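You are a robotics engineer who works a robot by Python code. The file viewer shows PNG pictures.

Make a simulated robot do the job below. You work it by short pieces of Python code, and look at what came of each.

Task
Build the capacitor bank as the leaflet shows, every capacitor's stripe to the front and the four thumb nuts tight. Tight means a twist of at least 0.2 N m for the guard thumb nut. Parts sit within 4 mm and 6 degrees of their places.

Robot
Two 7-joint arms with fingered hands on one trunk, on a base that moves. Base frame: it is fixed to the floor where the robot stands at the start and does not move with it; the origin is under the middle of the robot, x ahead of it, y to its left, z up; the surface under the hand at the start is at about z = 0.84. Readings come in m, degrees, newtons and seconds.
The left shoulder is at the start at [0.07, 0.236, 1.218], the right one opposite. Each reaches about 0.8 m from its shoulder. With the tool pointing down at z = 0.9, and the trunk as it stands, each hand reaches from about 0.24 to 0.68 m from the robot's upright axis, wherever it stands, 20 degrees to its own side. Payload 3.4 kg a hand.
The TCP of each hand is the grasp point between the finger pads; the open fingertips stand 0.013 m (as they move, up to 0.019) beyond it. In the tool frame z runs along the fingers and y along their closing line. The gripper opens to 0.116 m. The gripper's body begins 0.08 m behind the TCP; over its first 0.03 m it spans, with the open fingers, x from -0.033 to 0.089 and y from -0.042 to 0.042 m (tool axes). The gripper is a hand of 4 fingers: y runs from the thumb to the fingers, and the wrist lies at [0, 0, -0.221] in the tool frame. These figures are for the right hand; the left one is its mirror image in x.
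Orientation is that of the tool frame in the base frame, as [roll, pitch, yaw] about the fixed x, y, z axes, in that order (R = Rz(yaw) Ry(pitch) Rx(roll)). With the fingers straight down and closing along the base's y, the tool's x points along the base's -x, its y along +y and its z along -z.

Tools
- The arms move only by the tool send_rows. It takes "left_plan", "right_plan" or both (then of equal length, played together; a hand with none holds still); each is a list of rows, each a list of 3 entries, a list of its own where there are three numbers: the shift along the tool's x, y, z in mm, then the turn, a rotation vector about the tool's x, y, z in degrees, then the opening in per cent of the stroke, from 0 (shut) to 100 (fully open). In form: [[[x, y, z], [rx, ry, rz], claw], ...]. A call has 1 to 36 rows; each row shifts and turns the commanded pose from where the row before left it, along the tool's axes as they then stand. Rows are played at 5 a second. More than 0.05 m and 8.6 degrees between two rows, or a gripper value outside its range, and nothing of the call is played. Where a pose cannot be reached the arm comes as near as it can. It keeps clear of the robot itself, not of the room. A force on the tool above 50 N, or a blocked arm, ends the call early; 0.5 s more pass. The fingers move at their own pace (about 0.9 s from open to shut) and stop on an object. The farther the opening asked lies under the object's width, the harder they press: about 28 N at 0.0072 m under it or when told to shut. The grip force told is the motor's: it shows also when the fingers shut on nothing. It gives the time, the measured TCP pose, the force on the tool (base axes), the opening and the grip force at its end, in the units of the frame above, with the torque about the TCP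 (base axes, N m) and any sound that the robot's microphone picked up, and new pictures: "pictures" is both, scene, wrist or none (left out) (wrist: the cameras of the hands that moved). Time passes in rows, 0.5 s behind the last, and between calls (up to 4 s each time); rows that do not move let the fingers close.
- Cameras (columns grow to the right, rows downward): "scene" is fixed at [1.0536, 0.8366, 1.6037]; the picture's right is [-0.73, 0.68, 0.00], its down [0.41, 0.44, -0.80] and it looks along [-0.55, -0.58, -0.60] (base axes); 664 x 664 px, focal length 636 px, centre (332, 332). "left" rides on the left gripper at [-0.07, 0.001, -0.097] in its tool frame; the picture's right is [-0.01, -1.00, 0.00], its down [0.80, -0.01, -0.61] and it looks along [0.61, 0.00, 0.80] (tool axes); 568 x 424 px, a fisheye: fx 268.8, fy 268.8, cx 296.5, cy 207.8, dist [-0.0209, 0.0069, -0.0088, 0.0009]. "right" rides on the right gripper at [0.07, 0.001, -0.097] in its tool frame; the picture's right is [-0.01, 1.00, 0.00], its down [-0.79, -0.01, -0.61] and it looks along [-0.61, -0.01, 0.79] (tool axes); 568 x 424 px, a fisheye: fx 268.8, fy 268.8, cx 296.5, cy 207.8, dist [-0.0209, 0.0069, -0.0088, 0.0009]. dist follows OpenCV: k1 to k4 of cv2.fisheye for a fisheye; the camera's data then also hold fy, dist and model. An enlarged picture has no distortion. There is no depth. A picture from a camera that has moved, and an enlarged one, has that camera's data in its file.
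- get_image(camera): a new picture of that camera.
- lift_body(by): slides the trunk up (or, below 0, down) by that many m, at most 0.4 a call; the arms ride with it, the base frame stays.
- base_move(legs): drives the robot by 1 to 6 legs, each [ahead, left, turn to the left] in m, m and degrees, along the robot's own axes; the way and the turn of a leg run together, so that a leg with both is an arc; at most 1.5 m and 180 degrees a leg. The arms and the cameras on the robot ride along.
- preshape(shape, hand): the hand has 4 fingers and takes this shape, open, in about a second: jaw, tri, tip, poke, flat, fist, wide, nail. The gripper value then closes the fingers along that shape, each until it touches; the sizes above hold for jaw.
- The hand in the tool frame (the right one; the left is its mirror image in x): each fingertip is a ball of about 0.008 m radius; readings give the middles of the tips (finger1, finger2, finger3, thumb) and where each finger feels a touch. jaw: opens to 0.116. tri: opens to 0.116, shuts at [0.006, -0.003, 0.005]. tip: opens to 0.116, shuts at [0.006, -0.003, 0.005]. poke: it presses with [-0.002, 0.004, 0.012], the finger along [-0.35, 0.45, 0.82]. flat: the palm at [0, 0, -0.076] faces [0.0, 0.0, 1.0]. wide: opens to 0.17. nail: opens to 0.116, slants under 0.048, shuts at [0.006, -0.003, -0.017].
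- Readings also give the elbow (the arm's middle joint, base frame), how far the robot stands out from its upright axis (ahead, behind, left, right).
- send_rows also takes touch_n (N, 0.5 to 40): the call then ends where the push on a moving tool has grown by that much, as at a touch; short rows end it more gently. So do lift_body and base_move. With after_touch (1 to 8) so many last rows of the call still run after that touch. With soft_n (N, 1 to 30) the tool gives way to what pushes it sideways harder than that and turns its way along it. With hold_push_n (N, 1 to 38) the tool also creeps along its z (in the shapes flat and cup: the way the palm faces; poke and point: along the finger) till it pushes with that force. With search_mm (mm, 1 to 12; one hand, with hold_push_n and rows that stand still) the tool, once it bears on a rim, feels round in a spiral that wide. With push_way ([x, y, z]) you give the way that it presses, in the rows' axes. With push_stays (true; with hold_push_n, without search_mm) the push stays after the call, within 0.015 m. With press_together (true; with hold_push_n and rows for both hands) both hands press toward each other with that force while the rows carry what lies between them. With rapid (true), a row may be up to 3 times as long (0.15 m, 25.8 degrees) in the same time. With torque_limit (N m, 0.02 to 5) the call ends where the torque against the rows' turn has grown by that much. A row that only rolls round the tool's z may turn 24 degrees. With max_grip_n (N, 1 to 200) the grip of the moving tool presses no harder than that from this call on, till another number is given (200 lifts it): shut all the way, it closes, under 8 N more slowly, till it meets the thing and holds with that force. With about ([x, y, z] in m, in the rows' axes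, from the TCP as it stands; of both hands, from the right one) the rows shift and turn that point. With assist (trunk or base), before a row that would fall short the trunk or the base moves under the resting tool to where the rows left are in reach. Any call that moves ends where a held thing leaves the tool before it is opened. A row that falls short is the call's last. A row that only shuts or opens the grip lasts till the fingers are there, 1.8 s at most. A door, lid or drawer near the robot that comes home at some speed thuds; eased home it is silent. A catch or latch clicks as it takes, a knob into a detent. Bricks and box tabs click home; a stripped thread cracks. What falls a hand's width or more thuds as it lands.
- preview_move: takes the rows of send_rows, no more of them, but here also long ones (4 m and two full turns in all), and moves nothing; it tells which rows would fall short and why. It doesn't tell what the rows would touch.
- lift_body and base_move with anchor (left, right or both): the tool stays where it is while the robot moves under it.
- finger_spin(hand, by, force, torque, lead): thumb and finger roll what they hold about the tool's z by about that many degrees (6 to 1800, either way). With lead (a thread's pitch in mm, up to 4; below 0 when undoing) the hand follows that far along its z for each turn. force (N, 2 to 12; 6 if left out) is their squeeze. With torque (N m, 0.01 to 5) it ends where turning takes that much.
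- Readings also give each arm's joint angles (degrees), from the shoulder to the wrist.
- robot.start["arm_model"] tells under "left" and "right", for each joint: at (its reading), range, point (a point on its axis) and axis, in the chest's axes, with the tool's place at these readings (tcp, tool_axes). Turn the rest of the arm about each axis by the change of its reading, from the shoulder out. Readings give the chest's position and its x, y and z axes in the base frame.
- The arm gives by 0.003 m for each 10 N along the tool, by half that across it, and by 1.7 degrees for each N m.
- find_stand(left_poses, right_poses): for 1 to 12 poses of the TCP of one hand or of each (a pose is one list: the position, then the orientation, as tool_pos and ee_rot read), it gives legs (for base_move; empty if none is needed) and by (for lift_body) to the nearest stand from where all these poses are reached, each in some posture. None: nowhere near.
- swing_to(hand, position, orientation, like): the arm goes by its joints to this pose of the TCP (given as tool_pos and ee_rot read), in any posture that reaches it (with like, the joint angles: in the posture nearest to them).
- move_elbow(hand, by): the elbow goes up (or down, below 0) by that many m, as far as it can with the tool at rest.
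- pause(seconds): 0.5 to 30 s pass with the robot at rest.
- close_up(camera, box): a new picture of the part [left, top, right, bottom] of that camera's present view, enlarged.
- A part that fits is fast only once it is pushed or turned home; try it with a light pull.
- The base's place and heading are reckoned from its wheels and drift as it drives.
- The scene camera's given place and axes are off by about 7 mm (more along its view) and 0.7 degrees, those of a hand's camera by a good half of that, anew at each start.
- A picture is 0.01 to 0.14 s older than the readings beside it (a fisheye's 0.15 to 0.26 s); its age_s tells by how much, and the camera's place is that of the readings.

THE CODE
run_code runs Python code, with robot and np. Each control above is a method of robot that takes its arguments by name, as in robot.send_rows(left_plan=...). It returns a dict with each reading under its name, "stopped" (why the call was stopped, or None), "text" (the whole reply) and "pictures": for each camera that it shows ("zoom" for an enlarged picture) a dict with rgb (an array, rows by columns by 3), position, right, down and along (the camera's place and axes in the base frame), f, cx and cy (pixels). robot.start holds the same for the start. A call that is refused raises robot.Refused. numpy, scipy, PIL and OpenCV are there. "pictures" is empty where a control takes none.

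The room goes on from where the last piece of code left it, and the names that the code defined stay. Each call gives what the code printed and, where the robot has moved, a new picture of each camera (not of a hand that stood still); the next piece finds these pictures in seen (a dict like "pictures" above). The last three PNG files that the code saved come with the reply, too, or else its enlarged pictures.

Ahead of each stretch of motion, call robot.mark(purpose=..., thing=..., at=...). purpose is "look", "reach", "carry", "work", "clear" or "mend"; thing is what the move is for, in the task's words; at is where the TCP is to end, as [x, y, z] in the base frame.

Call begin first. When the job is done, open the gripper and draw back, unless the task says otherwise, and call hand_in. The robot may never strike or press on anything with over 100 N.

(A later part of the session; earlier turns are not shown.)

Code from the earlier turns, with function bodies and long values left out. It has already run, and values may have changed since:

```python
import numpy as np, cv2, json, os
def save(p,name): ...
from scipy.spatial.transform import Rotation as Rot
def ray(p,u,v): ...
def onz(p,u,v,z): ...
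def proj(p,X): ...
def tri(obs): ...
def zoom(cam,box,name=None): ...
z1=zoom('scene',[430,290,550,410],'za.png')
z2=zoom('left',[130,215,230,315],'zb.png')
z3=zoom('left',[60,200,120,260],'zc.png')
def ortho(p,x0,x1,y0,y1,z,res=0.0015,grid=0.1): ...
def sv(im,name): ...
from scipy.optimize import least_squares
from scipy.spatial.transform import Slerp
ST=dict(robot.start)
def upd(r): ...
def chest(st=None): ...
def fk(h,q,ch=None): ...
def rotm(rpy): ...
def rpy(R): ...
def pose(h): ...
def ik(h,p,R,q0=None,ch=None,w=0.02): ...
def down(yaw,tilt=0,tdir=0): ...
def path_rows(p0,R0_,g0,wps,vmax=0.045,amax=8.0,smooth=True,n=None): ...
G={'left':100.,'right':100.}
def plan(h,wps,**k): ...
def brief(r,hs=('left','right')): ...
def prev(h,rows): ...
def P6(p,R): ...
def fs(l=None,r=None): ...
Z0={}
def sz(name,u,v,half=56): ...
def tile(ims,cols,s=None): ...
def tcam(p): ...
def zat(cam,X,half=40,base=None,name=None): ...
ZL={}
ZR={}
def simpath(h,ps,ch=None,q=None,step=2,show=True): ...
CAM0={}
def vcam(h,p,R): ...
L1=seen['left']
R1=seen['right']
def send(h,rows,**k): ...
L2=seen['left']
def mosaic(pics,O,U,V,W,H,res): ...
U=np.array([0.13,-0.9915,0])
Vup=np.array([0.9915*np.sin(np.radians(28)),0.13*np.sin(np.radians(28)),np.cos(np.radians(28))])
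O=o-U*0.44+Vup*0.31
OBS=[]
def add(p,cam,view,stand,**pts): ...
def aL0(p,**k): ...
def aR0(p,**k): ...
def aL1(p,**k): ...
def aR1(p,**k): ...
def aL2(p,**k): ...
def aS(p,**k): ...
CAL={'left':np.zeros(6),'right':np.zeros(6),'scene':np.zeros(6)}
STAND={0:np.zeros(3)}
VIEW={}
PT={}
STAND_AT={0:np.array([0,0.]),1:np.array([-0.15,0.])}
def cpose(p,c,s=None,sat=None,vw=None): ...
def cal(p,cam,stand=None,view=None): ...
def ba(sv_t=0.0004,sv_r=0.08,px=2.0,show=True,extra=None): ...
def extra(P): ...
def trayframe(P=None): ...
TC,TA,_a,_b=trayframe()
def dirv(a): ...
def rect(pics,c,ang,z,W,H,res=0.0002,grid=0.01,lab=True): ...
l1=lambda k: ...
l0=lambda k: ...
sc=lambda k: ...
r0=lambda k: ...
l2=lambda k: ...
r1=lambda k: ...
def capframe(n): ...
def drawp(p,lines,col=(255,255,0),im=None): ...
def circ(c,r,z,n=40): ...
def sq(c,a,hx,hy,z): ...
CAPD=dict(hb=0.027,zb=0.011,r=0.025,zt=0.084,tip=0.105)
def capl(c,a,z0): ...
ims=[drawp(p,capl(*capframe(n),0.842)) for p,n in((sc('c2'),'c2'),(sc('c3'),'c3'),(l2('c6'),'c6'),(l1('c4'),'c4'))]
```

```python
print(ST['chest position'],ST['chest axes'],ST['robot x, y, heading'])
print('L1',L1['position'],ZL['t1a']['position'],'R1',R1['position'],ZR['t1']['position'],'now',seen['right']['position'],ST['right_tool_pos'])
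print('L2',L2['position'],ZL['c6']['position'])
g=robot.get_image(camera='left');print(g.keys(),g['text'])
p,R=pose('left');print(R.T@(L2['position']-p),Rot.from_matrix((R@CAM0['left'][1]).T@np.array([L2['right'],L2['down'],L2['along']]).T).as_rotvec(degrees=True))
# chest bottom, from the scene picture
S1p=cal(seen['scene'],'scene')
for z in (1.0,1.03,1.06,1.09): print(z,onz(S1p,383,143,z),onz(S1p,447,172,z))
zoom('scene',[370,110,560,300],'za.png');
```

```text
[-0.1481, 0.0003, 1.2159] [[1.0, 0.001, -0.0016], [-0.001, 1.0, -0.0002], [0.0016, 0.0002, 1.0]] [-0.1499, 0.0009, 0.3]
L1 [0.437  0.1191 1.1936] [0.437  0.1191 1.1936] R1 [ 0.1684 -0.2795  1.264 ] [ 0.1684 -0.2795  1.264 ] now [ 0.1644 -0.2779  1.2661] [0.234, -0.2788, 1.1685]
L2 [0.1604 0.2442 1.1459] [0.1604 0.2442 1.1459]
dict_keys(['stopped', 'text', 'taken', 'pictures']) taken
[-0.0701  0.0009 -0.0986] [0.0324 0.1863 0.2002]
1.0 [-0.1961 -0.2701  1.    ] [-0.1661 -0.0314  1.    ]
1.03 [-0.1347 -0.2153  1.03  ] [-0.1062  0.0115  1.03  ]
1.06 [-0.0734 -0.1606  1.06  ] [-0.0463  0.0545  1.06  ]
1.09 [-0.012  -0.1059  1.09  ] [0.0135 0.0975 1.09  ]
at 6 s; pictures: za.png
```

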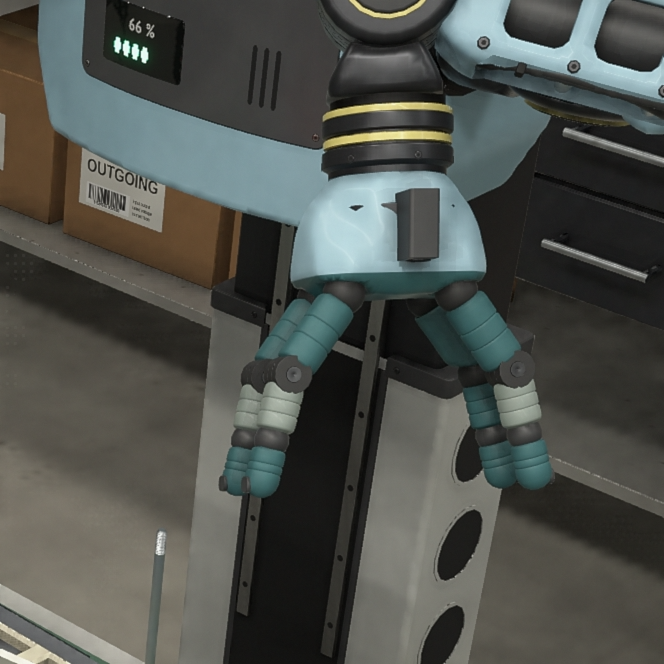

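```python
OBS=[(o[0],o[1],o[2],2 if o[2] in('L1','R1') else o[3])+o[4:] for o in OBS]; STAND_AT[2]=STAND_AT[1]; STAND[2]=STAND[1].copy()
l1=lambda k:cal(ZL[k],'left',2,'L1'); r1=lambda k:cal(ZR[k],'right',2,'R1')
ba(extra=extra,sv_t=0.0008,sv_r=0.12)
TC,TA,_a,_b=trayframe();print(TC,TA,_a,_b)
for n in ('c4','c5','c6'): print(n,capframe(n),np.linalg.norm(PT[n+'r']-PT[n+'w']))
print(PT['nutB'],PT['GFL'])

# ---- motion helpers
EST={h:pose(h) for h in('left','right')}   # estimate of commanded pose, robot's frame
def flow(p0,R0_,g0,wps,v=0.04,a=7.5,acc=0.012):
    """wps: dicts p,R,g,r(blend radius),v(step limit on the way there). returns poses at 5 Hz"""
    P=[np.array(p0,float)];Rs=[R0_];gs=[g0];rad=[0];vs=[v]
    for w in wps:
        P.append(np.array(w['p'],float) if w.get('p') is not None else P[-1]);Rs.append(w['R'] if w.get('R') is not None else Rs[-1]);gs.append(w['g'] if w.get('g') is not None else gs[-1]);rad.append(w.get('r',0.04));vs.append(w.get('v',v))
    n=len(P)-1;N=200
    L=[np.linalg.norm(P[i+1]-P[i]) for i in range(n)];RV=[Rot.from_matrix(Rs[i].T@Rs[i+1]).as_rotvec() for i in range(n)]
    # each segment has its own progress; neighbours overlap at the corners
    ov=[0]+[min(rad[i],0.5*L[i-1],0.5*L[i]) for i in range(1,n)]+[0]
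    S=[]
    for i in range(n):
        fa=ov[i]/L[i] if L[i]>1e-6 else 0; fb=ov[i+1]/L[i] if L[i]>1e-6 else 0
        for s in np.linspace(fa,1-fb,N,endpoint=False): S.append((i,s,0))
        if i<n-1 and ov[i+1]>0:
            fn=ov[i+1]/L[i+1]
            for t in np.linspace(0,1,N//2,endpoint=False): S.append((i,1-fb*(1-t)**2,fn*t*t))
    S.append((n-1,1,0))
    pp=[];RR=[];gg=[];vv=[]
    for i,s,s2 in S:
        p=P[i]+(P[i+1]-P[i])*s;R=Rs[i]@Rot.from_rotvec(RV[i]*s).as_matrix();g=gs[i]+(gs[i+1]-gs[i])*s;vl=vs[i+1]
        if s2: p=p+(P[i+2]-P[i+1])*s2;R=R@Rot.from_rotvec(RV[i+1]*s2).as_matrix();g+=(gs[i+2]-gs[i+1])*s2
        pp.append(p);RR.append(R);gg.append(g);vv.append(vl)
    pp=np.array(pp);rr=Rot.from_matrix(np.array(RR));d=np.linalg.norm(np.diff(pp,axis=0),axis=1);da=np.degrees((rr[:-1].inv()*rr[1:]).magnitude());dg=np.abs(np.diff(gg))
    ds=np.maximum.reduce([d,da/a*v,dg/22*v])+1e-9
    lim=np.minimum(v,np.array(vv[1:])*ds/np.maximum(d,1e-9)); sp=np.r_[acc*0.6,lim];sp[-1]=min(sp[-1],acc*0.5)
    for k in range(1,len(sp)): sp[k]=min(sp[k],np.sqrt(sp[k-1]**2+2*acc*ds[k-1]))
    for k in range(len(sp)-2,-1,-1): sp[k]=min(sp[k],np.sqrt(sp[k+1]**2+2*acc*ds[k]))
    T=np.r_[0,np.cumsum(ds/(0.5*(sp[1:]+sp[:-1])))];m=max(1,int(np.ceil(T[-1])));ts=np.linspace(0,T[-1],m+1)[1:]
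    sl=Slerp(T,rr)
    return [(np.array([np.interp(t,T,pp[:,j]) for j in range(3)]),sl(min(t,T[-1])).as_matrix(),float(np.interp(t,T,gg))) for t in ts]
def torows(p,R,ps):
    rows=[]
    for pn,Rn,g in ps:
        rows.append([[round(float(x),3) for x in R.T@(pn-p)*1000],[round(float(x),4) for x in Rot.from_matrix(R.T@Rn).as_rotvec(degrees=True)],round(float(np.clip(g,0,100)),2)]);p,R=pn,Rn
    return rows
def fl(h,wps,**k): return flow(*EST[h],G[h],wps,**k)
def pv(h,ps):
    st=max(1,int(np.ceil(len(ps)/36)));q=ps[st-1::st]
    if q[-1] is not ps[-1]: q=q[:35]+[ps[-1]]
    t=robot.preview_move(**{h+'_plan':torows(*EST[h],q)})['text'];print(len(ps),'rows;',t.split('\n')[0]);return 'every row' in t
def run(plans,fuse=0.4,quiet=False,**k):
    n=max(len(p) for p in plans.values());plans={h:list(p)+[p[-1]]*(n-len(p)) for h,p in plans.items()}
    rows={h:torows(*EST[h],p) for h,p in plans.items()}
    for i in range(0,n,36):
        r=upd(robot.send_rows(**{h+'_plan':rw[i:i+36] for h,rw in rows.items()},**k))
        if r['stopped']: break
    for h,p in plans.items():
        pm,Rm=pose(h);pc,Rc,g=p[-1];G[h]=g
        e=pm-pc;er=Rot.from_matrix(Rm@Rc.T).as_rotvec()
        if r['stopped'] or np.linalg.norm(e)>0.006 and fuse: EST[h]=(pm,Rm)
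        else: EST[h]=(pc+e*fuse,Rot.from_rotvec(er*fuse).as_matrix()@Rc)
        if not quiet: print(h,'err mm',(e*1000).round(1),'deg',np.degrees(er).round(2))
    if not quiet:
        brief(r,tuple(plans))
        ex=[l for l in r['text'].split('\n') if l.split(':')[0] not in robot.start]
        if ex: print(ex)
    return r
def w2r(X,s): 
    o=STAND[s];a=np.r_[STAND_AT[s],0];return Rot.from_rotvec([0,0,-o[2]]).apply(np.array(X,float)-a-np.r_[o[:2],0])+a
def r2w(X,s):
    o=STAND[s];a=np.r_[STAND_AT[s],0];return Rot.from_rotvec([0,0,o[2]]).apply(np.array(X,float)-a)+a+np.r_[o[:2],0]
def gp(w): return 100*w/0.116
c,a_=capframe('c5');cr=w2r(c,1)
ps=fl('left',[dict(p=[cr[0],cr[1],0.995],R=down(a_+90),g=gp(0.075))]);pv('left',ps)
```

```text
rms px 0.8280126761562002 bad []
left [-0.2 -1.8  0.1] [-0.37  0.51 -0.19] sd [1.6 1.8 1.6] [0.11 0.16 0.14]
right [ 0.1 -0.2 -1.3] [-0.14  0.07 -0.14] sd [1.9 1.8 2. ] [0.17 0.19 0.19]
scene [-0.2 -3.4 -0.2] [0.42 0.48 0.13] sd [3.7 2.9 3.1] [0.11 0.17 0.12]
stand 1 [4.4 1.4] -0.04
stand 2 [-5.9  0.2] 0.03
view L0 [-0.1 -0.4 -0.1] [-0.07  0.04  0.05]
view L1 [0.  0.3 0.7] [-0.02 -0.02 -0.02]
view L2 [ 0.2  0.1 -0.7] [-0.01 -0.08  0.  ]
view R0 [ 0.1  0.3 -0.8] [0.03 0.05 0.01]
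view R1 [-0.2 -0.3  0.9] [-0.03 -0.07  0.01]
[0.2561 0.0557 0.9792] -2.509111770699753 0.14004336365747633 0.2284113570941054
c4 (array([ 0.4344, -0.0735,  0.9475]), np.float64(65.55663380732125)) 0.02377323902996914
c5 (array([0.2014, 0.3033, 0.9476]), np.float64(-2.2652327760649875)) 0.024177648783140392
c6 (array([0.2256, 0.439 , 0.9477]), np.float64(68.50499597210856)) 0.02391349074922517
[0.3885 0.1047 0.8597] [ 0.453  -0.1888  0.8462]
9 rows; every row is in reach
at 6 s; pictures: scene
```

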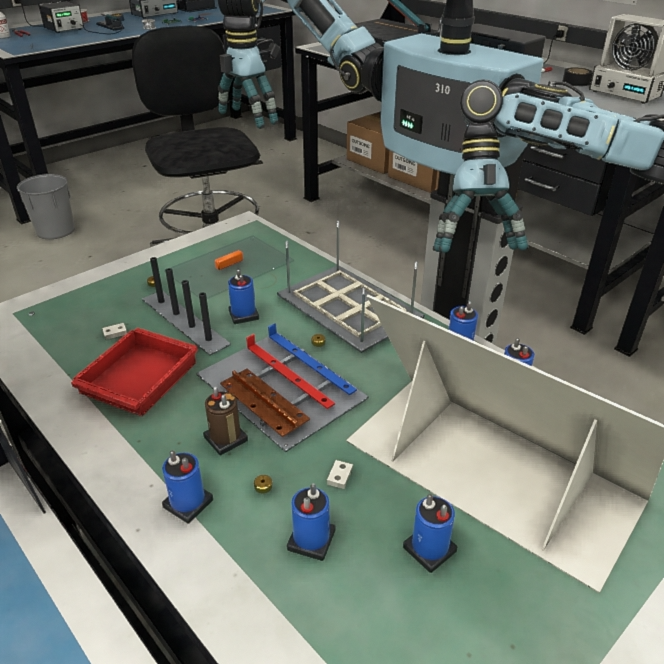

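```python
robot.mark(purpose='reach',thing='capacitor',at=[float(cr[0]),float(cr[1]),0.905])
r=run({'left':ps});print(r['left_fingertips'])
L3=robot.get_image(camera='left')['pictures']['left']
ZL['c5_3']=zat('left',w2r(c,1)-[0,0,0.02],70,L3)
ZL['c6_3']=zat('left',w2r(capframe('c6')[0],1)-[0,0,0.0],45,L3)
ZL['nutD_3']=zat('left',w2r(PT['nutD'],1),45,L3)
ZS=zoom('scene',[400,170,560,330])
sv(tile([drawp(cal(ZL['c5_3'],'left',1),capl(*capframe('c5'),0.8425)),drawp(cal(ZL['c6_3'],'left',1),capl(*capframe('c6'),0.8425)),ZL['nutD_3'],ZS],2,568),'za.png')
```

```text
left err mm [0.5 0.7 0.5] deg [-0.08  0.4  -0.24]
t 8.4 stopped: None
left [0.1973, 0.3029, 0.9955] [-179.6, 0.1, 87.5] F [-0.2, 0.7, -0.4] T [0.04, 0.03, 0.01] w 0.0743 gf 0.1 q [89.5, 85.6, -88.9, 132.8, -89.4, 90.6, -135.4] elb [-0.03, 0.5099, 1.2162]
["left joints allow a turn about the tool's z of: [30.0, -300.0]"]
[[-0.0185, 0.044, 0.0054], [0.0197, 0.0445, 0.0054], [0.0198, -0.0442, 0.005], [-0.0199, -0.0447, 0.0041]]
at 8 s; pictures: scene, left, za.png
```

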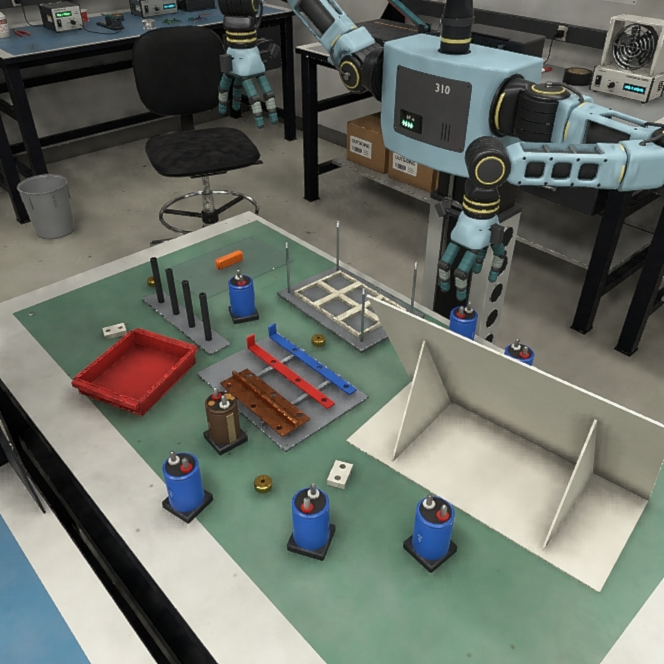

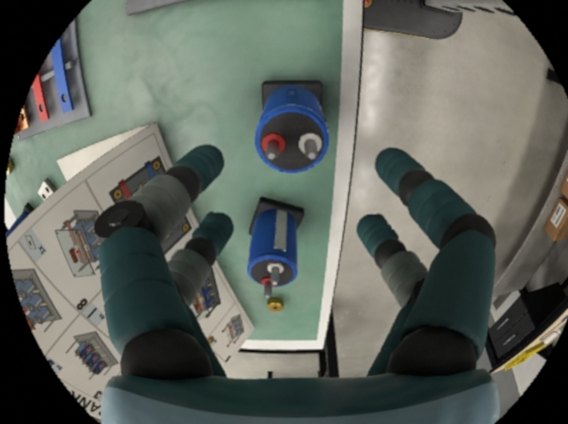

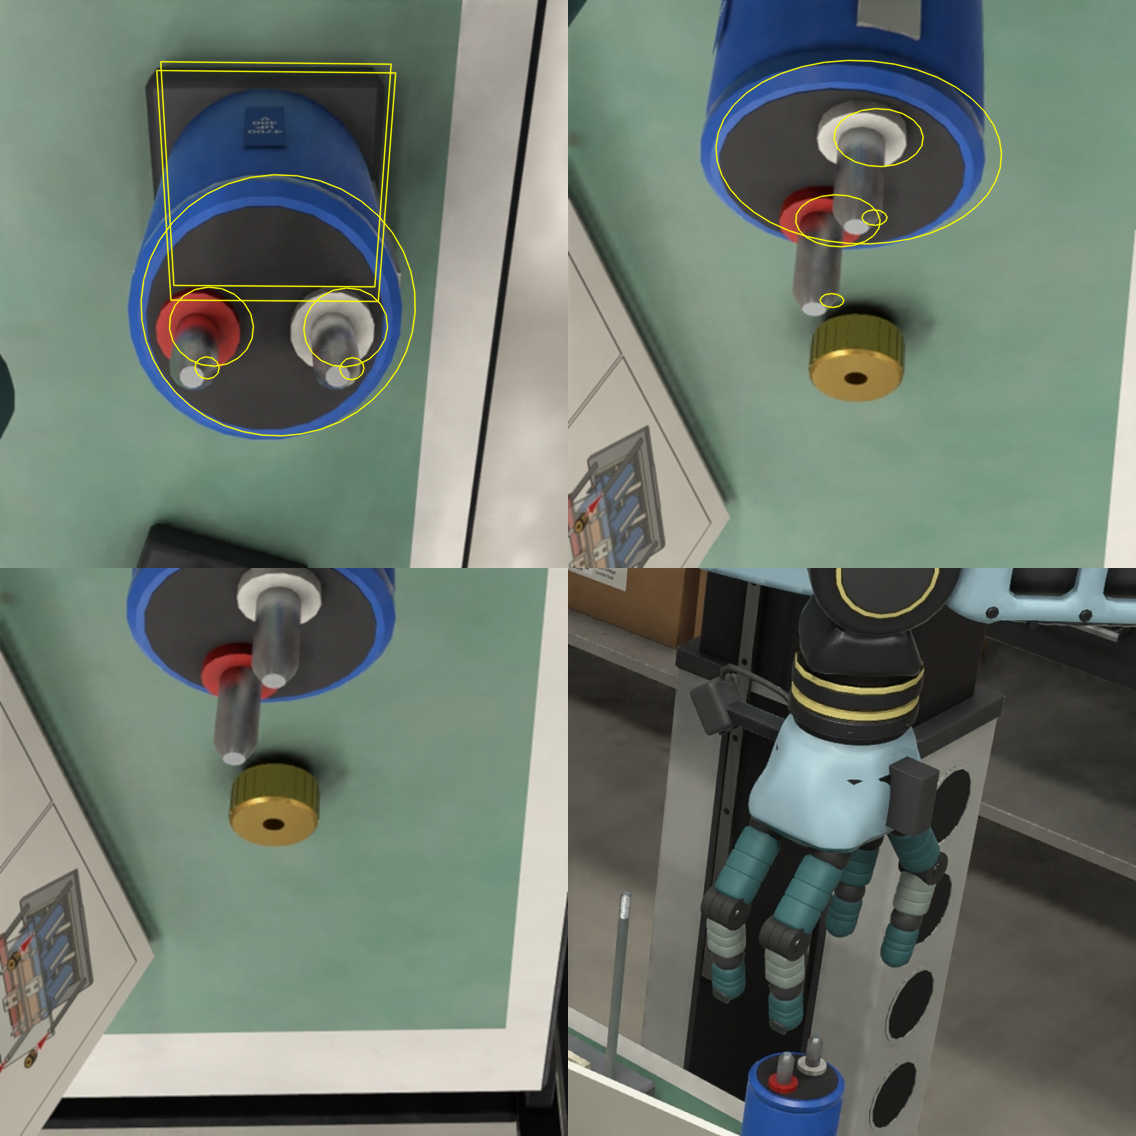

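```python
add(ZL['c5_3'],'left','L3',1,c5r=(191,377),c5w=(337,377));add(ZL['c6_3'],'left','L3',1,c6w=(288,227),c6r=(246,309),nutD=(288,378));add(ZL['nutD_3'],'left','L3',1,c6w=(273,113),c6r=(234,191),nutD=(273,256))
ba(extra=extra,sv_t=0.0008,sv_r=0.12)
TC,TA,_a,_b=trayframe();print(TC,TA,_a,_b,capframe('c5'),w2r(capframe('c5')[0],1))
NOM={'left':(np.array([-0.07,0.001,-0.097]),),'right':(np.array([0.07,0.001,-0.097]),)}
LOG=[]
def relcam(h,pic):
    p,R=pose(h);A=np.array([pic['right'],pic['down'],pic['along']]).T
    return R.T@(pic['position']-p),R.T@A
def sphere_line(p,c,r):
    d=c-p['position'];D=np.linalg.norm(d);d/=D;a=np.cross(d,[0.3,0.2,1]);a/=np.linalg.norm(a);b=np.cross(d,a)
    rr=r*np.sqrt(1-(r/D)**2);cc=c-d*r*r/D
    return [cc+rr*(a*np.cos(t)+b*np.sin(t)) for t in np.linspace(0,2*np.pi,60)]
p,R=pose('left');ims=[];TIPZ=[]
for t in ST['left_fingertips']:
    X=p+R@np.array(t);z=zat('left',X,40,L3);TIPZ.append(z);zc_=cal(z,'left')
    ims.append(drawp(zc_,[sphere_line(zc_,X,0.008)]))
sv(tile(ims,2),'za.png')
LZ3=[zoom('left',[l,t,l+70,t+70]) for l in(5,50) for t in(205,250,290)]
sv(mosaic(LZ3+[L3],O+U*0.30-Vup*0.0,U,-Vup,0.17,0.22,0.00025),'zb.png')
```

```text
rms px 0.8234982973555548 bad []
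left [ 0.7 -2.2  1.7] [-0.38  0.51 -0.19] sd [1.4 1.6 1.5] [0.1  0.16 0.14]
right [-0.2 -1.2 -0.9] [-0.11  0.04 -0.16] sd [1.9 1.8 1.9] [0.17 0.18 0.19]
scene [-0.5 -3.2  1.3] [0.42 0.5  0.14] sd [3.5 2.9 3. ] [0.11 0.17 0.12]
stand 1 [ 2.8 -0.9] -0.04
stand 2 [-5.9  0.4] 0.02
view L0 [-0.  -0.3  0.1] [-0.05  0.05  0.03]
view L1 [0.1 0.4 1. ] [-0.02 -0.03 -0.02]
view L2 [ 1.   0.1 -0.8] [-0.02 -0.07 -0.02]
view L3 [-0.8 -0.2 -0.3] [0.01 0.03 0.04]
view R0 [ 0.1  0.3 -0.9] [0.03 0.05 0.02]
view R1 [-0.3 -0.4  0.9] [-0.04 -0.07  0.01]
[0.2555 0.0551 0.978 ] -2.5253710608022337 0.14003805806637384 0.22827948231606685 (array([0.2007, 0.3027, 0.9464]), np.float64(-2.0208453054150084)) [0.1977 0.3039 0.9464]
at 8 s; pictures: za.png, zb.png
```

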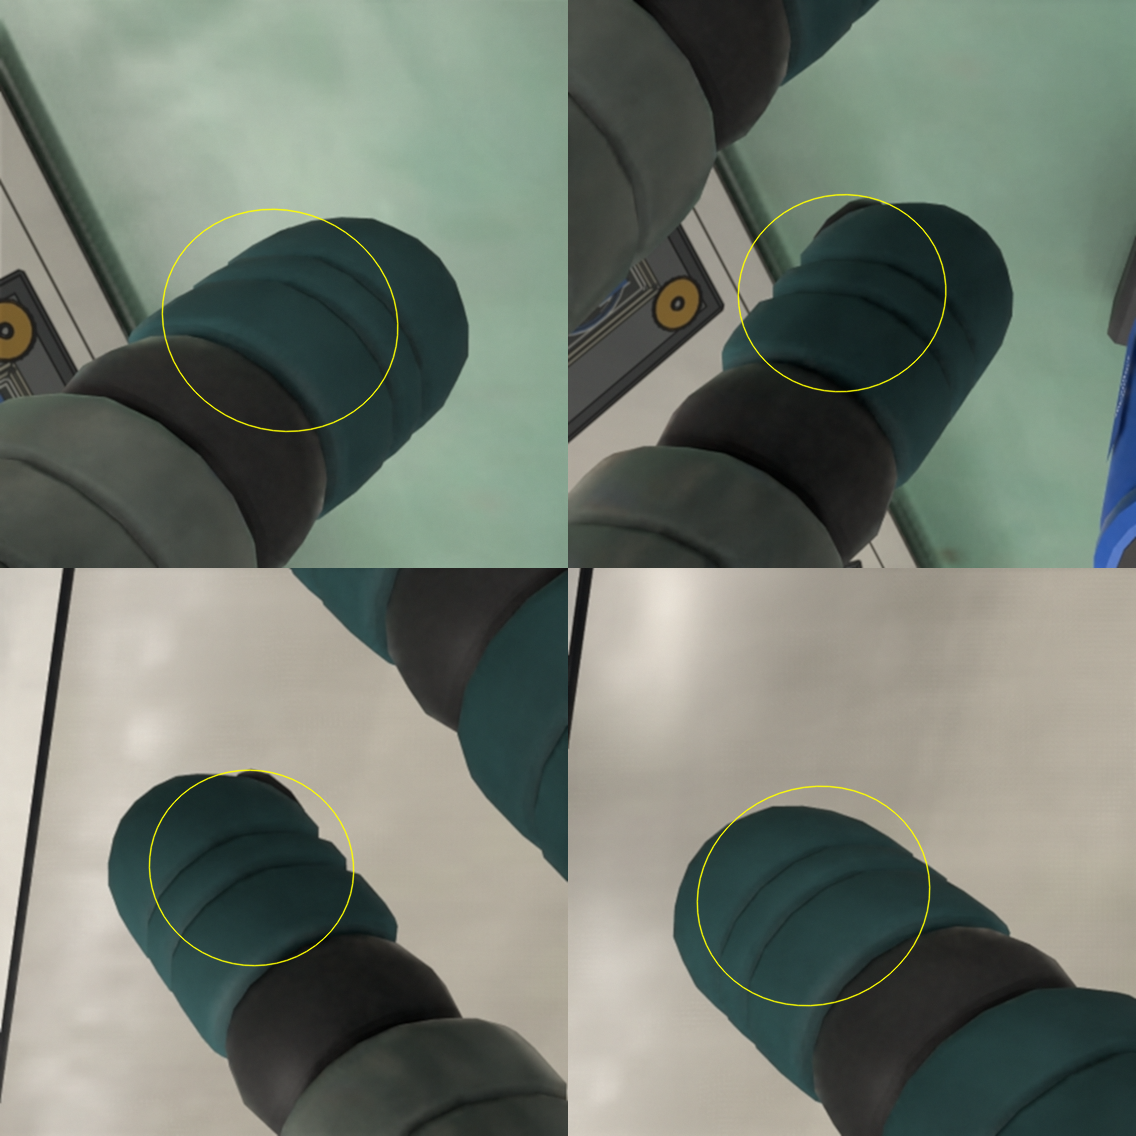

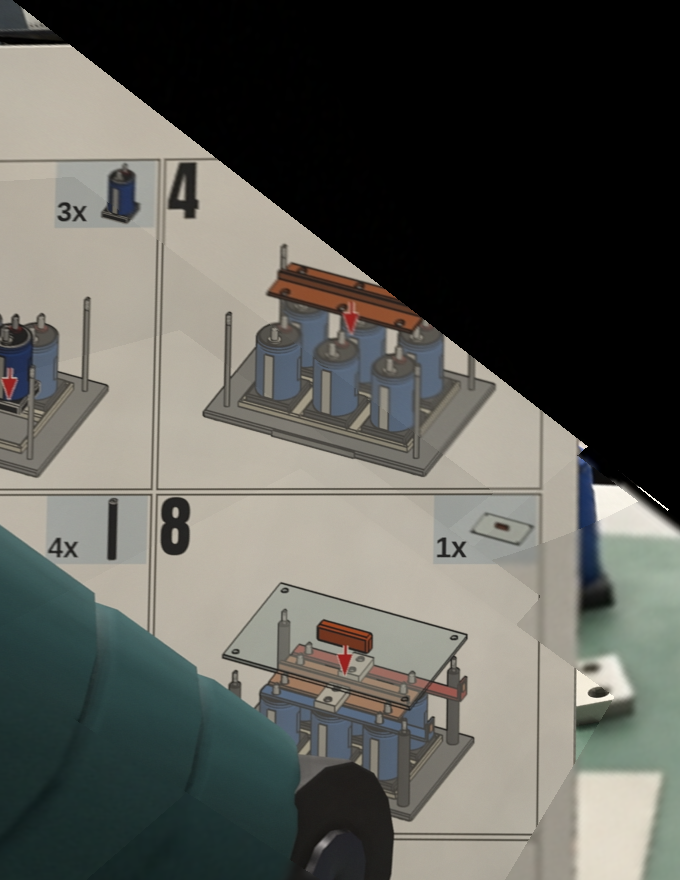

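```python
ZT=0.8415
c,a_=capframe('c5');cr=w2r(c,1)+[0.0004,0,0]
ps=fl('left',[dict(p=[cr[0],cr[1],ZT+0.072],R=down(a_+90),g=gp(0.070))],v=0.025)
ps+=[(ps[-1][0],ps[-1][1],gp(0.03))]*3
r=run({'left':ps},max_grip_n=20);print(r['text'])
L4=robot.get_image(camera='left')['pictures']['left']
ZL['c5_4']=zoom('left',[176,60,416,300],'za.png');ZS=zoom('scene',[400,220,530,350],'zb.png')
```

```text
left err mm [0.5 1.6 2.2] deg [ 0.    0.   -0.18]
t 12.4 stopped: None
left [0.1986, 0.3055, 0.9157] [180.0, 0.0, 87.8] F [0.1, 0.2, 0.3] T [0.03, -0.01, -0.04] w 0.0342 gf 16.7 q [78.9, 83.6, -95.9, 130.0, -102.0, 77.8, -134.4] elb [-0.0203, 0.5068, 1.2052]
['left_mean force: [0.21, 0.13, -0.06]', 'left_touch: [[-0.0152, 0.0199, 0.0047], [0.0156, 0.0197, 0.0041], [0.0152, -0.0191, 0.0045], [-0.0163, -0.0178, 0.0028]]', 'right_mean force: [-0.04, -0.18, 0.01]', "left joints allow a turn about the tool's z of: [30.0, -300.0]"]
t: 12.4
left_tool_pos: [0.1986, 0.3055, 0.9157]
left_ee_rot: [180.0, 0.0, 87.8]
left_ft_force: [0.1, 0.2, 0.3]
left_mean force: [0.21, 0.13, -0.06]
left_wrist_torque: [0.03, -0.01, -0.04]
left_grip_width: 0.0342
left_grip_force: 16.7
left_shape: jaw
left_fingertips: [[-0.0191, 0.0239, 0.0041], [0.0192, 0.0235, 0.0035], [0.0187, -0.0234, 0.0041], [-0.0197, -0.0226, 0.0029]]
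left_touch: [[-0.0152, 0.0199, 0.0047], [0.0156, 0.0197, 0.0041], [0.0152, -0.0191, 0.0045], [-0.0163, -0.0178, 0.0028]]
left_joint angles: [78.9, 83.6, -95.9, 130.0, -102.0, 77.8, -134.4]
left_elbow: [-0.0203, 0.5068, 1.2052]
right_tool_pos: [0.2342, -0.2786, 1.1684]
right_ee_rot: [-179.9, -0.1, 180.0]
right_ft_force: [-0.1, 0.3, 0.1]
right_mean force: [-0.04, -0.18, 0.01]
right_wrist_torque: [0.0, 0.03, 0.0]
right_grip_width: 0.1157
right_grip_force: 0.1
right_shape: jaw
right_fingertips: [[0.0191, 0.0657, 0.005], [-0.0194, 0.0659, 0.0052], [-0.0189, -0.0658, 0.005], [0.0191, -0.0655, 0.0054]]
right_joint angles: [-8.6, 129.1, 26.3, 115.3, -49.1, 85.4, 126.0]
right_elbow: [-0.0262, -0.4398, 1.3958]
left joints allow a turn about the tool's z of: [30.0, -300.0]
trunk travel left (down, up): [-0.725, 0.215]
robot x, y, heading: [-0.1499, 0.0009, 0.3]
stands out: [0.434, 0.263, 0.571, 0.518]
chest position: [-0.1472, 0.0012, 1.2188]
chest axes: [[1.0, 0.001, -0.0019], [-0.001, 1.0, -0.0004], [0.0019, 0.0004, 1.0]]
at 12 s; pictures: scene, left, za.png, zb.png
```

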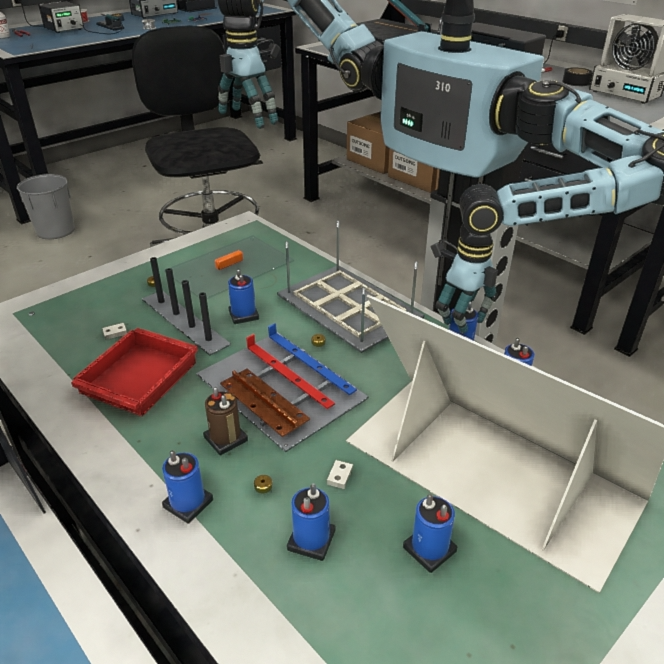

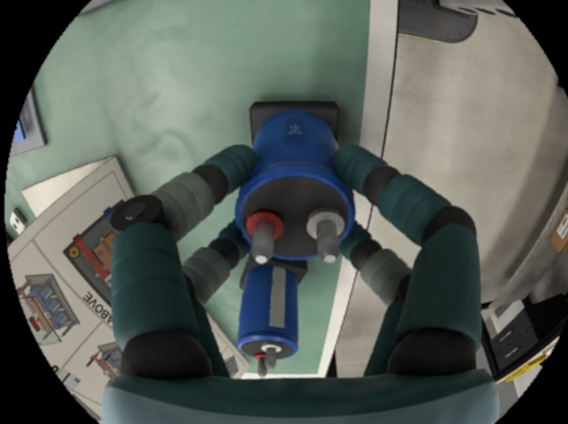

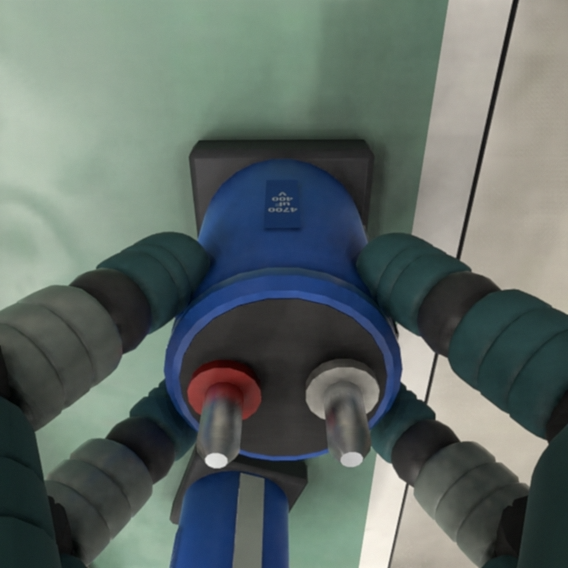

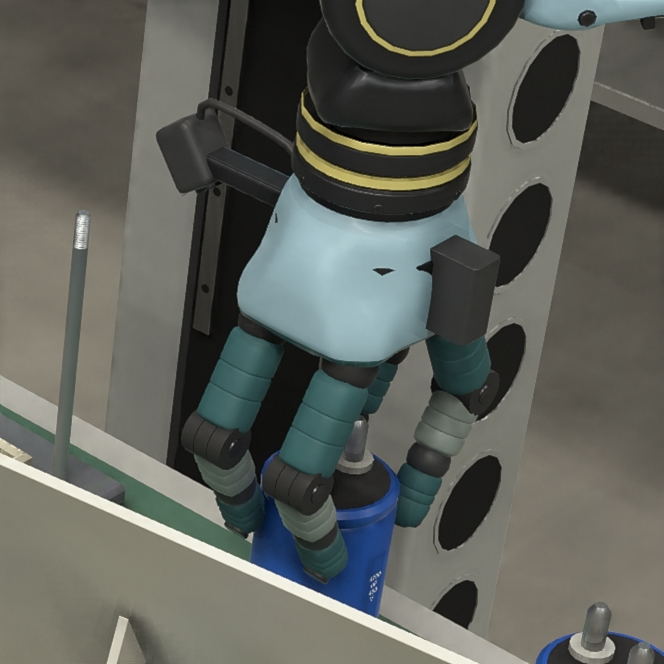

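```python
add(ZL['c5_4'],'left','L4',1,c5r=(216,460),c5w=(351,459))
ba(extra=extra,sv_t=0.0008,sv_r=0.12)
TC,TA,_a,_b=trayframe()
print('cap in tool frame',pose('left')[1].T@(w2r(capframe('c5')[0],1)-pose('left')[0]),capframe('c5')[1])
def tp(x,y,z): return np.r_[(TC+dirv(TA)*x+dirv(TA+90)*y)[:2],z]
SD=1
def trp(x,y,z): return w2r(tp(x,y,z),SD)
def tang(): return TA-np.degrees(STAND[SD][2])
p0=EST['left'][0]
ps=fl('left',[dict(p=p0+[0,0,0.06],r=0.03),dict(p=trp(0,0.19,1.0),r=0.04),dict(p=trp(0,0.07,1.0),R=down(tang()+90),r=0.04),dict(p=trp(0.034,0,0.952))])
pv('left',ps)
```

```text
rms px 0.8358142305583545 bad []
left [ 1.  -2.3  2.1] [-0.39  0.5  -0.18] sd [1.4 1.6 1.4] [0.1  0.16 0.14]
right [-0.1 -1.3 -0.8] [-0.11  0.03 -0.16] sd [1.9 1.8 1.9] [0.17 0.18 0.19]
scene [-0.8 -3.3  2. ] [0.41 0.51 0.15] sd [3.5 2.9 2.9] [0.11 0.17 0.12]
stand 1 [ 2.7 -1.7] -0.04
stand 2 [-5.8  0.5] 0.02
view L0 [ 0.  -0.3  0.2] [-0.05  0.05  0.02]
view L1 [0.1 0.4 1.1] [-0.03 -0.03 -0.02]
view L2 [ 1.1  0.2 -0.7] [-0.01 -0.07 -0.02]
view L3 [-0.5  0.2 -0.2] [0.02 0.01 0.04]
view L4 [-0.4 -0.5 -0.4] [-0.02  0.01  0.01]
view R0 [ 0.1  0.4 -0.9] [0.03 0.05 0.02]
view R1 [-0.3 -0.4  0.9] [-0.04 -0.07  0.01]
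cap in tool frame [-0.001  -0.0007 -0.0307] -1.8191363109386118
11 rows; every row is in reach
at 12 s; pictures: scene
```

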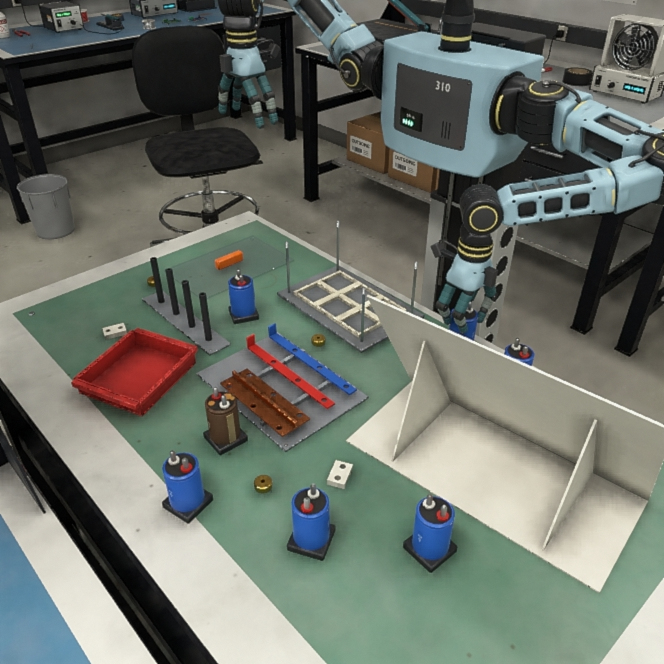

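```python
robot.mark(purpose='carry',thing='capacitor',at=[float(x) for x in trp(0.034,0,0.925)])
r=run({'left':ps})
L5=robot.get_image(camera='left')['pictures']['left']
ZL['h5']=zoom('left',[176,60,416,300]);ZL['h5b']=zoom('left',[226,10,366,150])
ZF=0.8605
def trayl(z=None,pk=0.0278):
    z=z or ZF
    L=[sq(tp(i,j,0),TA,pk,pk,z) for i in(0.034,-0.034) for j in(0.07,0,-0.07)]
    for i in(0.07,-0.07):
        for j in(0.114,-0.114): L+=[[tp(i,j,0.852),tp(i,j,TC[2])],circ(tp(i,j,0),0.002,TC[2],12)]
    return L
ZS=zoom('scene',[270,200,420,350])
sv(tile([drawp(cal(ZL['h5'],'left',1),trayl()),drawp(cal(ZL['h5b'],'left',1),trayl())],2),'za.png');sv(drawp(cal(ZS,'scene'),trayl()),'zb.png')
```

```text
left err mm [ 1.2 -0.2  0.4] deg [ 0.1 -0.1 -0. ]
t 15.9 stopped: None
left [0.2878, 0.0553, 0.9524] [179.9, -0.1, 87.5] F [-0.5, 0.9, -1.3] T [0.01, -0.03, -0.02] w 0.0344 gf 16.9 q [86.4, 27.9, -94.1, 101.9, -94.5, 84.9, -108.3] elb [0.1758, 0.34, 1.2055]
['left_touch: [[-0.016, 0.0205, 0.0039], [0.0168, 0.0203, 0.0038], [0.0157, -0.0188, 0.0036], [-0.0155, -0.0187, 0.0029]]', "left joints allow a turn about the tool's z of: [60.0, -280.0]"]
at 16 s; pictures: scene, left, za.png, zb.png
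```

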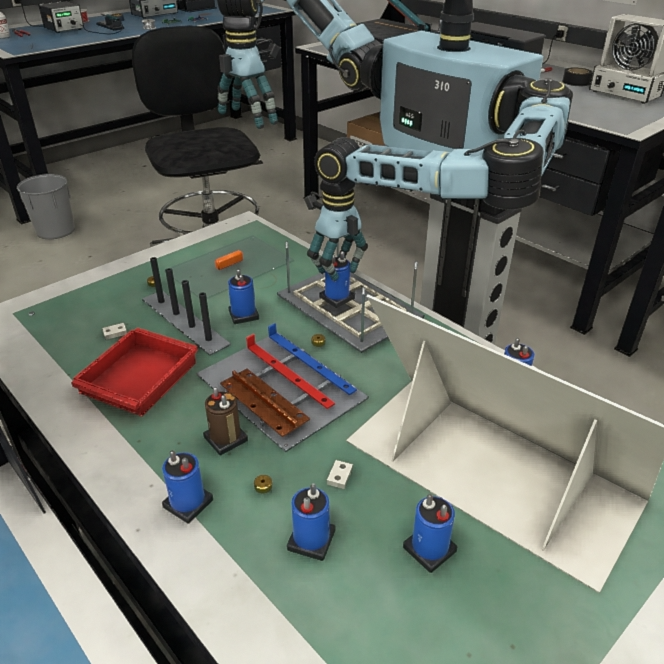

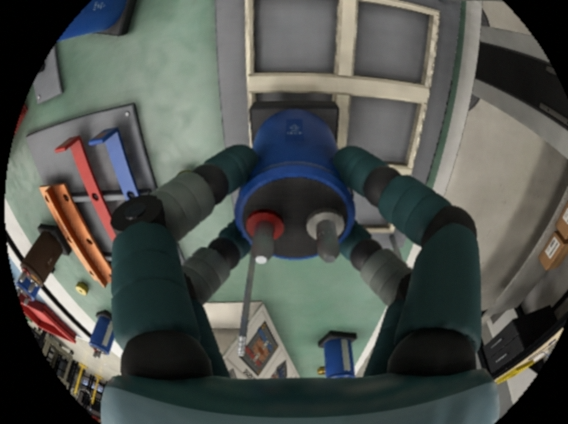

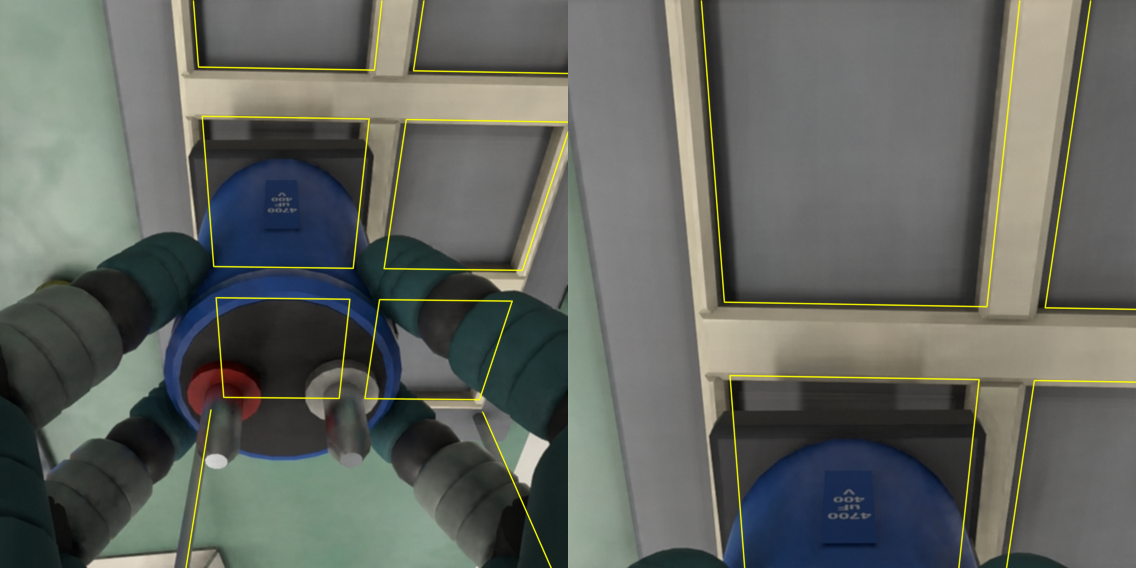

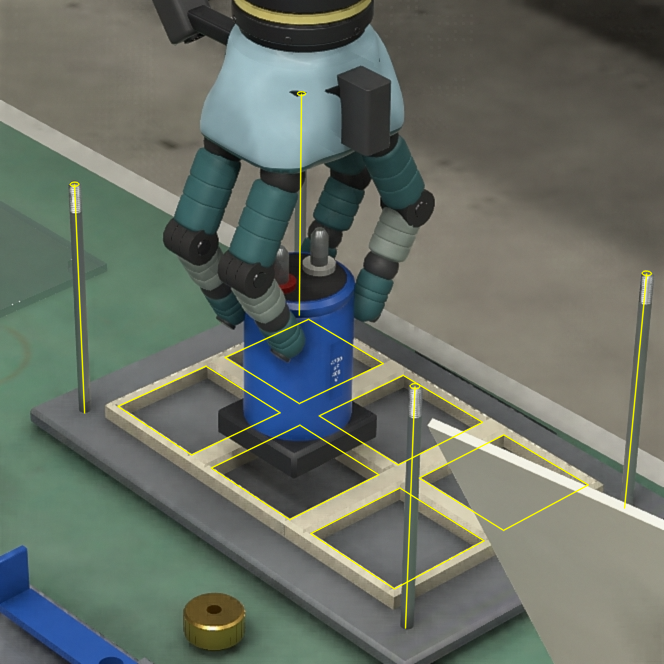

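```python
ZL['h5c']=zoom('left',[320,10,450,140]);ZL['h5d']=zoom('left',[236,50,356,170]);ZL['h5e']=zoom('left',[205,310,275,380]);ZL['h5f']=zoom('left',[305,320,375,390])
pics=[cal(ZL[k],'left',1) for k in('h5b','h5c','h5d','h5')]
im=rect(pics,tp(0,-0.035,0),TA,ZF,0.15,0.16,res=0.00013,grid=0.01);sv(im,'za.png')
sv(tile([ZL['h5e'],ZL['h5f'],ZL['h5d'],ZL['h5c']],2),'zb.png')
```

```text
at 16 s; pictures: za.png, zb.png
```

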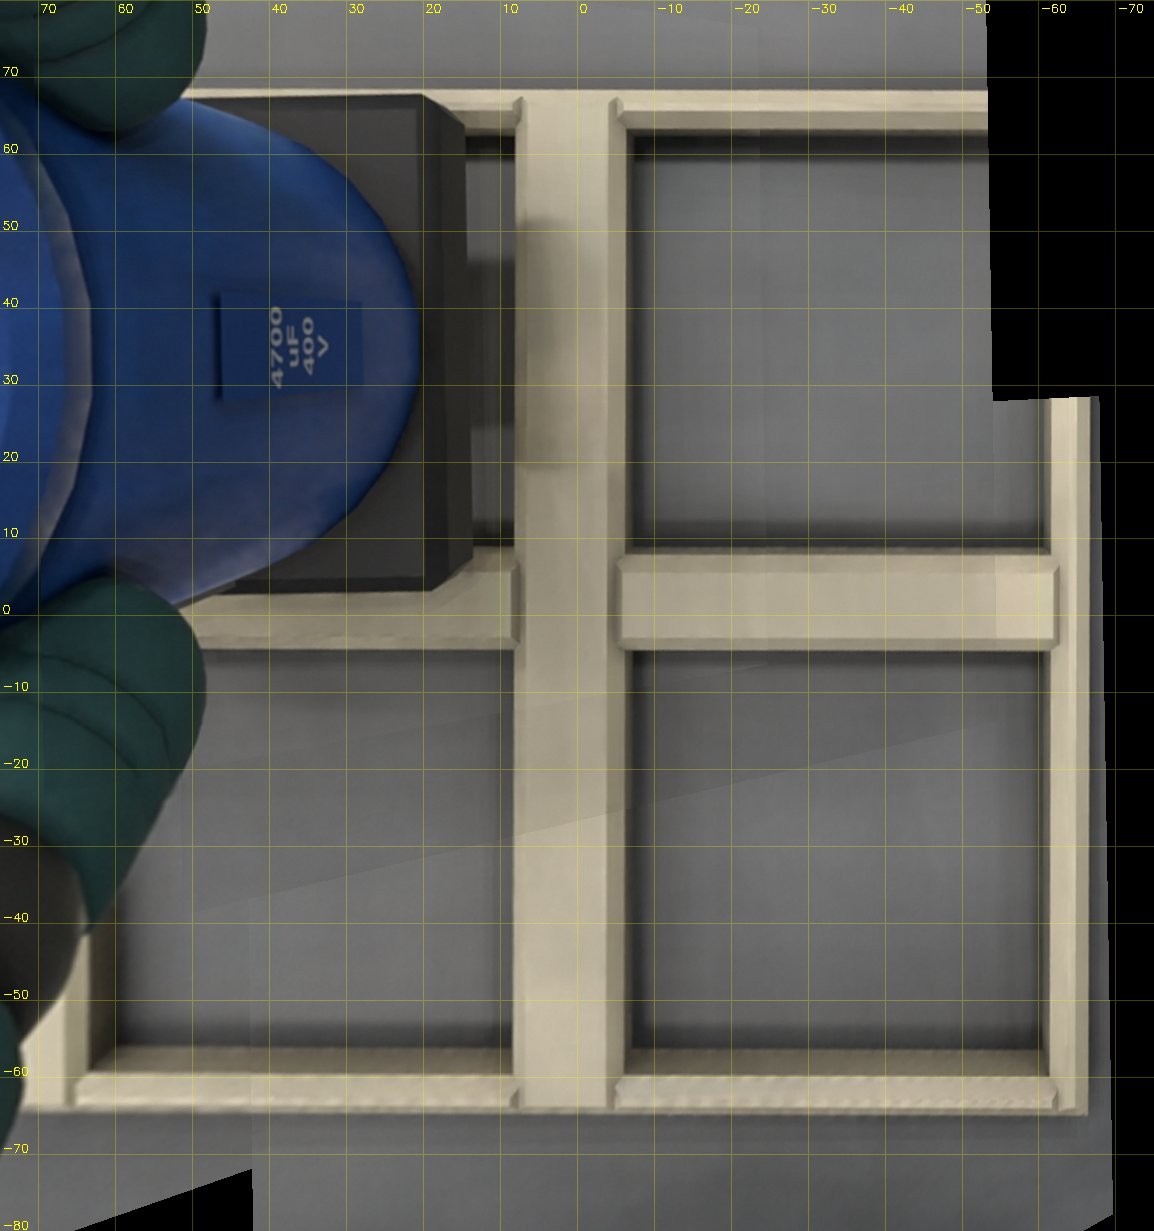

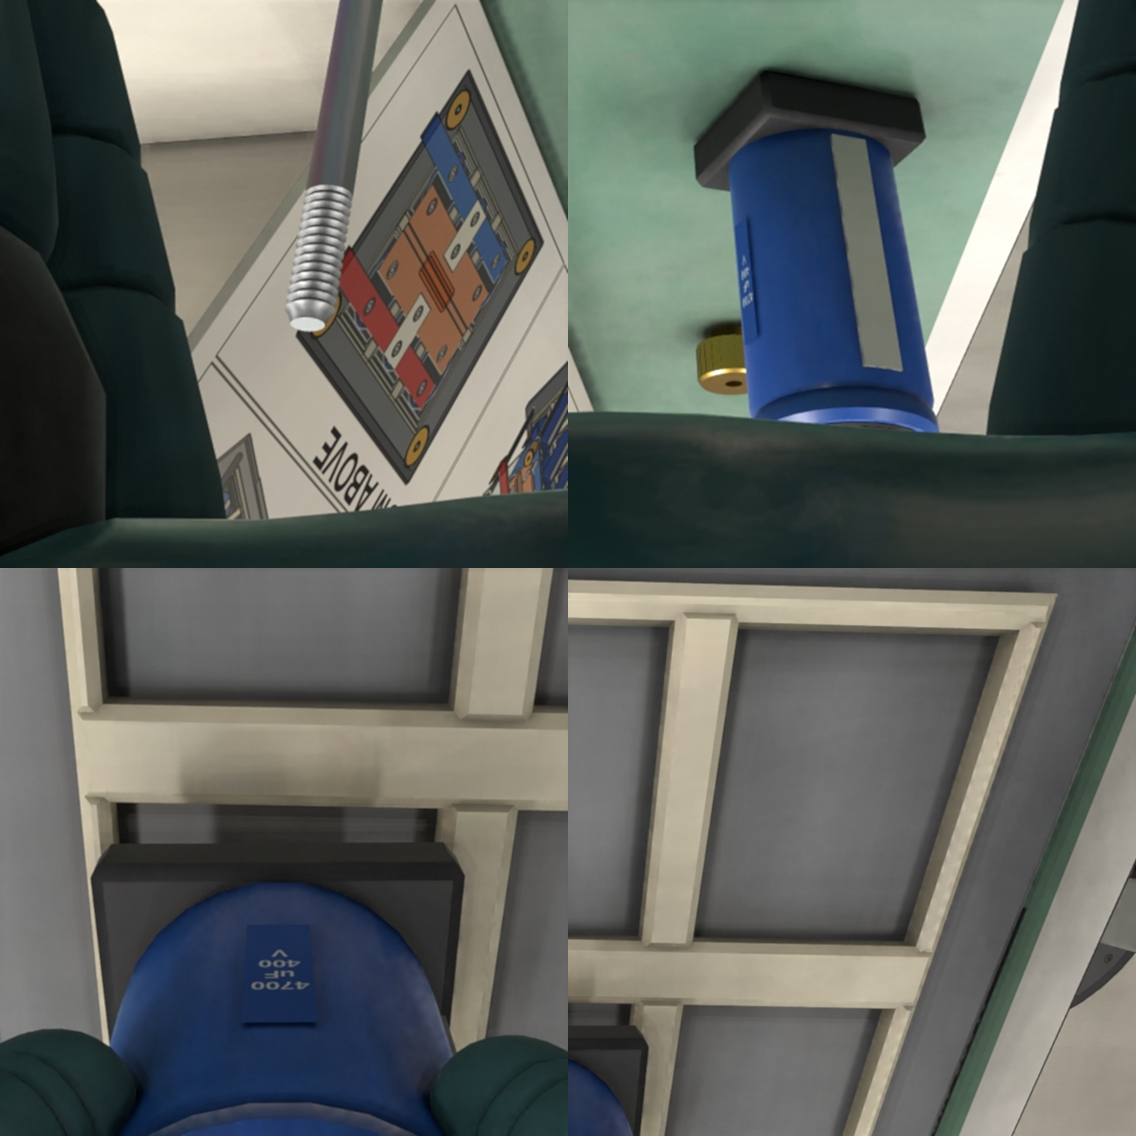

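```python
def camT(p):
    return np.array(p['position']),np.array([p['right'],p['down'],p['along']]).T
def to_cam(p,X): o,A=camT(p);return (np.asarray(X)-o)@A
def from_cam(p,Xc): o,A=camT(p);return np.asarray(Xc)@A.T+o
def intray(X):
    d=np.asarray(X)-TC;return np.array([d@dirv(TA),d@dirv(TA+90),X[2]])
def grabcap(p,w,r_,zt=None):
    "capacitor standing on the table, seen in p: foot centre, tip centre and a heading point, in camera axes"
    zt=zt or ZT
    W=onz(p,*w,zt+0.105);Rr=onz(p,*r_,zt+0.105);c=(W+Rr)/2;d=Rr-W
    print('terminal gap',np.linalg.norm(d).round(5),'heading',np.degrees(np.arctan2(d[1],d[0])).round(2))
    d/=np.linalg.norm(d);f=np.r_[c[:2],zt]
    return to_cam(p,np.array([f,c,f+d*0.05]))
def heldcap(p,H):
    f,c,h=from_cam(p,H);a=np.degrees(np.arctan2(*(h-f)[1::-1]))
    print('foot',(intray(f)*1000).round(1),'tips',(intray(c)*1000).round(1),'heading rel tray',round(a-TA,2));return f,c,a
p4=cal(ZL['c5_4'],'left',1,'L4');H5=grabcap(p4,(351,459),(216,460),PT['c5r'][2]-0.105)
p5=cal(ZL['h5d'],'left',1);f,c,a=heldcap(p5,H5)
sv(drawp(p5,capl(c,a,f[2])),'za.png')
```

```text
terminal gap 0.02383 heading -0.9
foot [ 34.8   0.2 879.7] tips [ 34.6  -0.1 984.7] heading rel tray 1.15
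at 16 s; pictures: za.png
```

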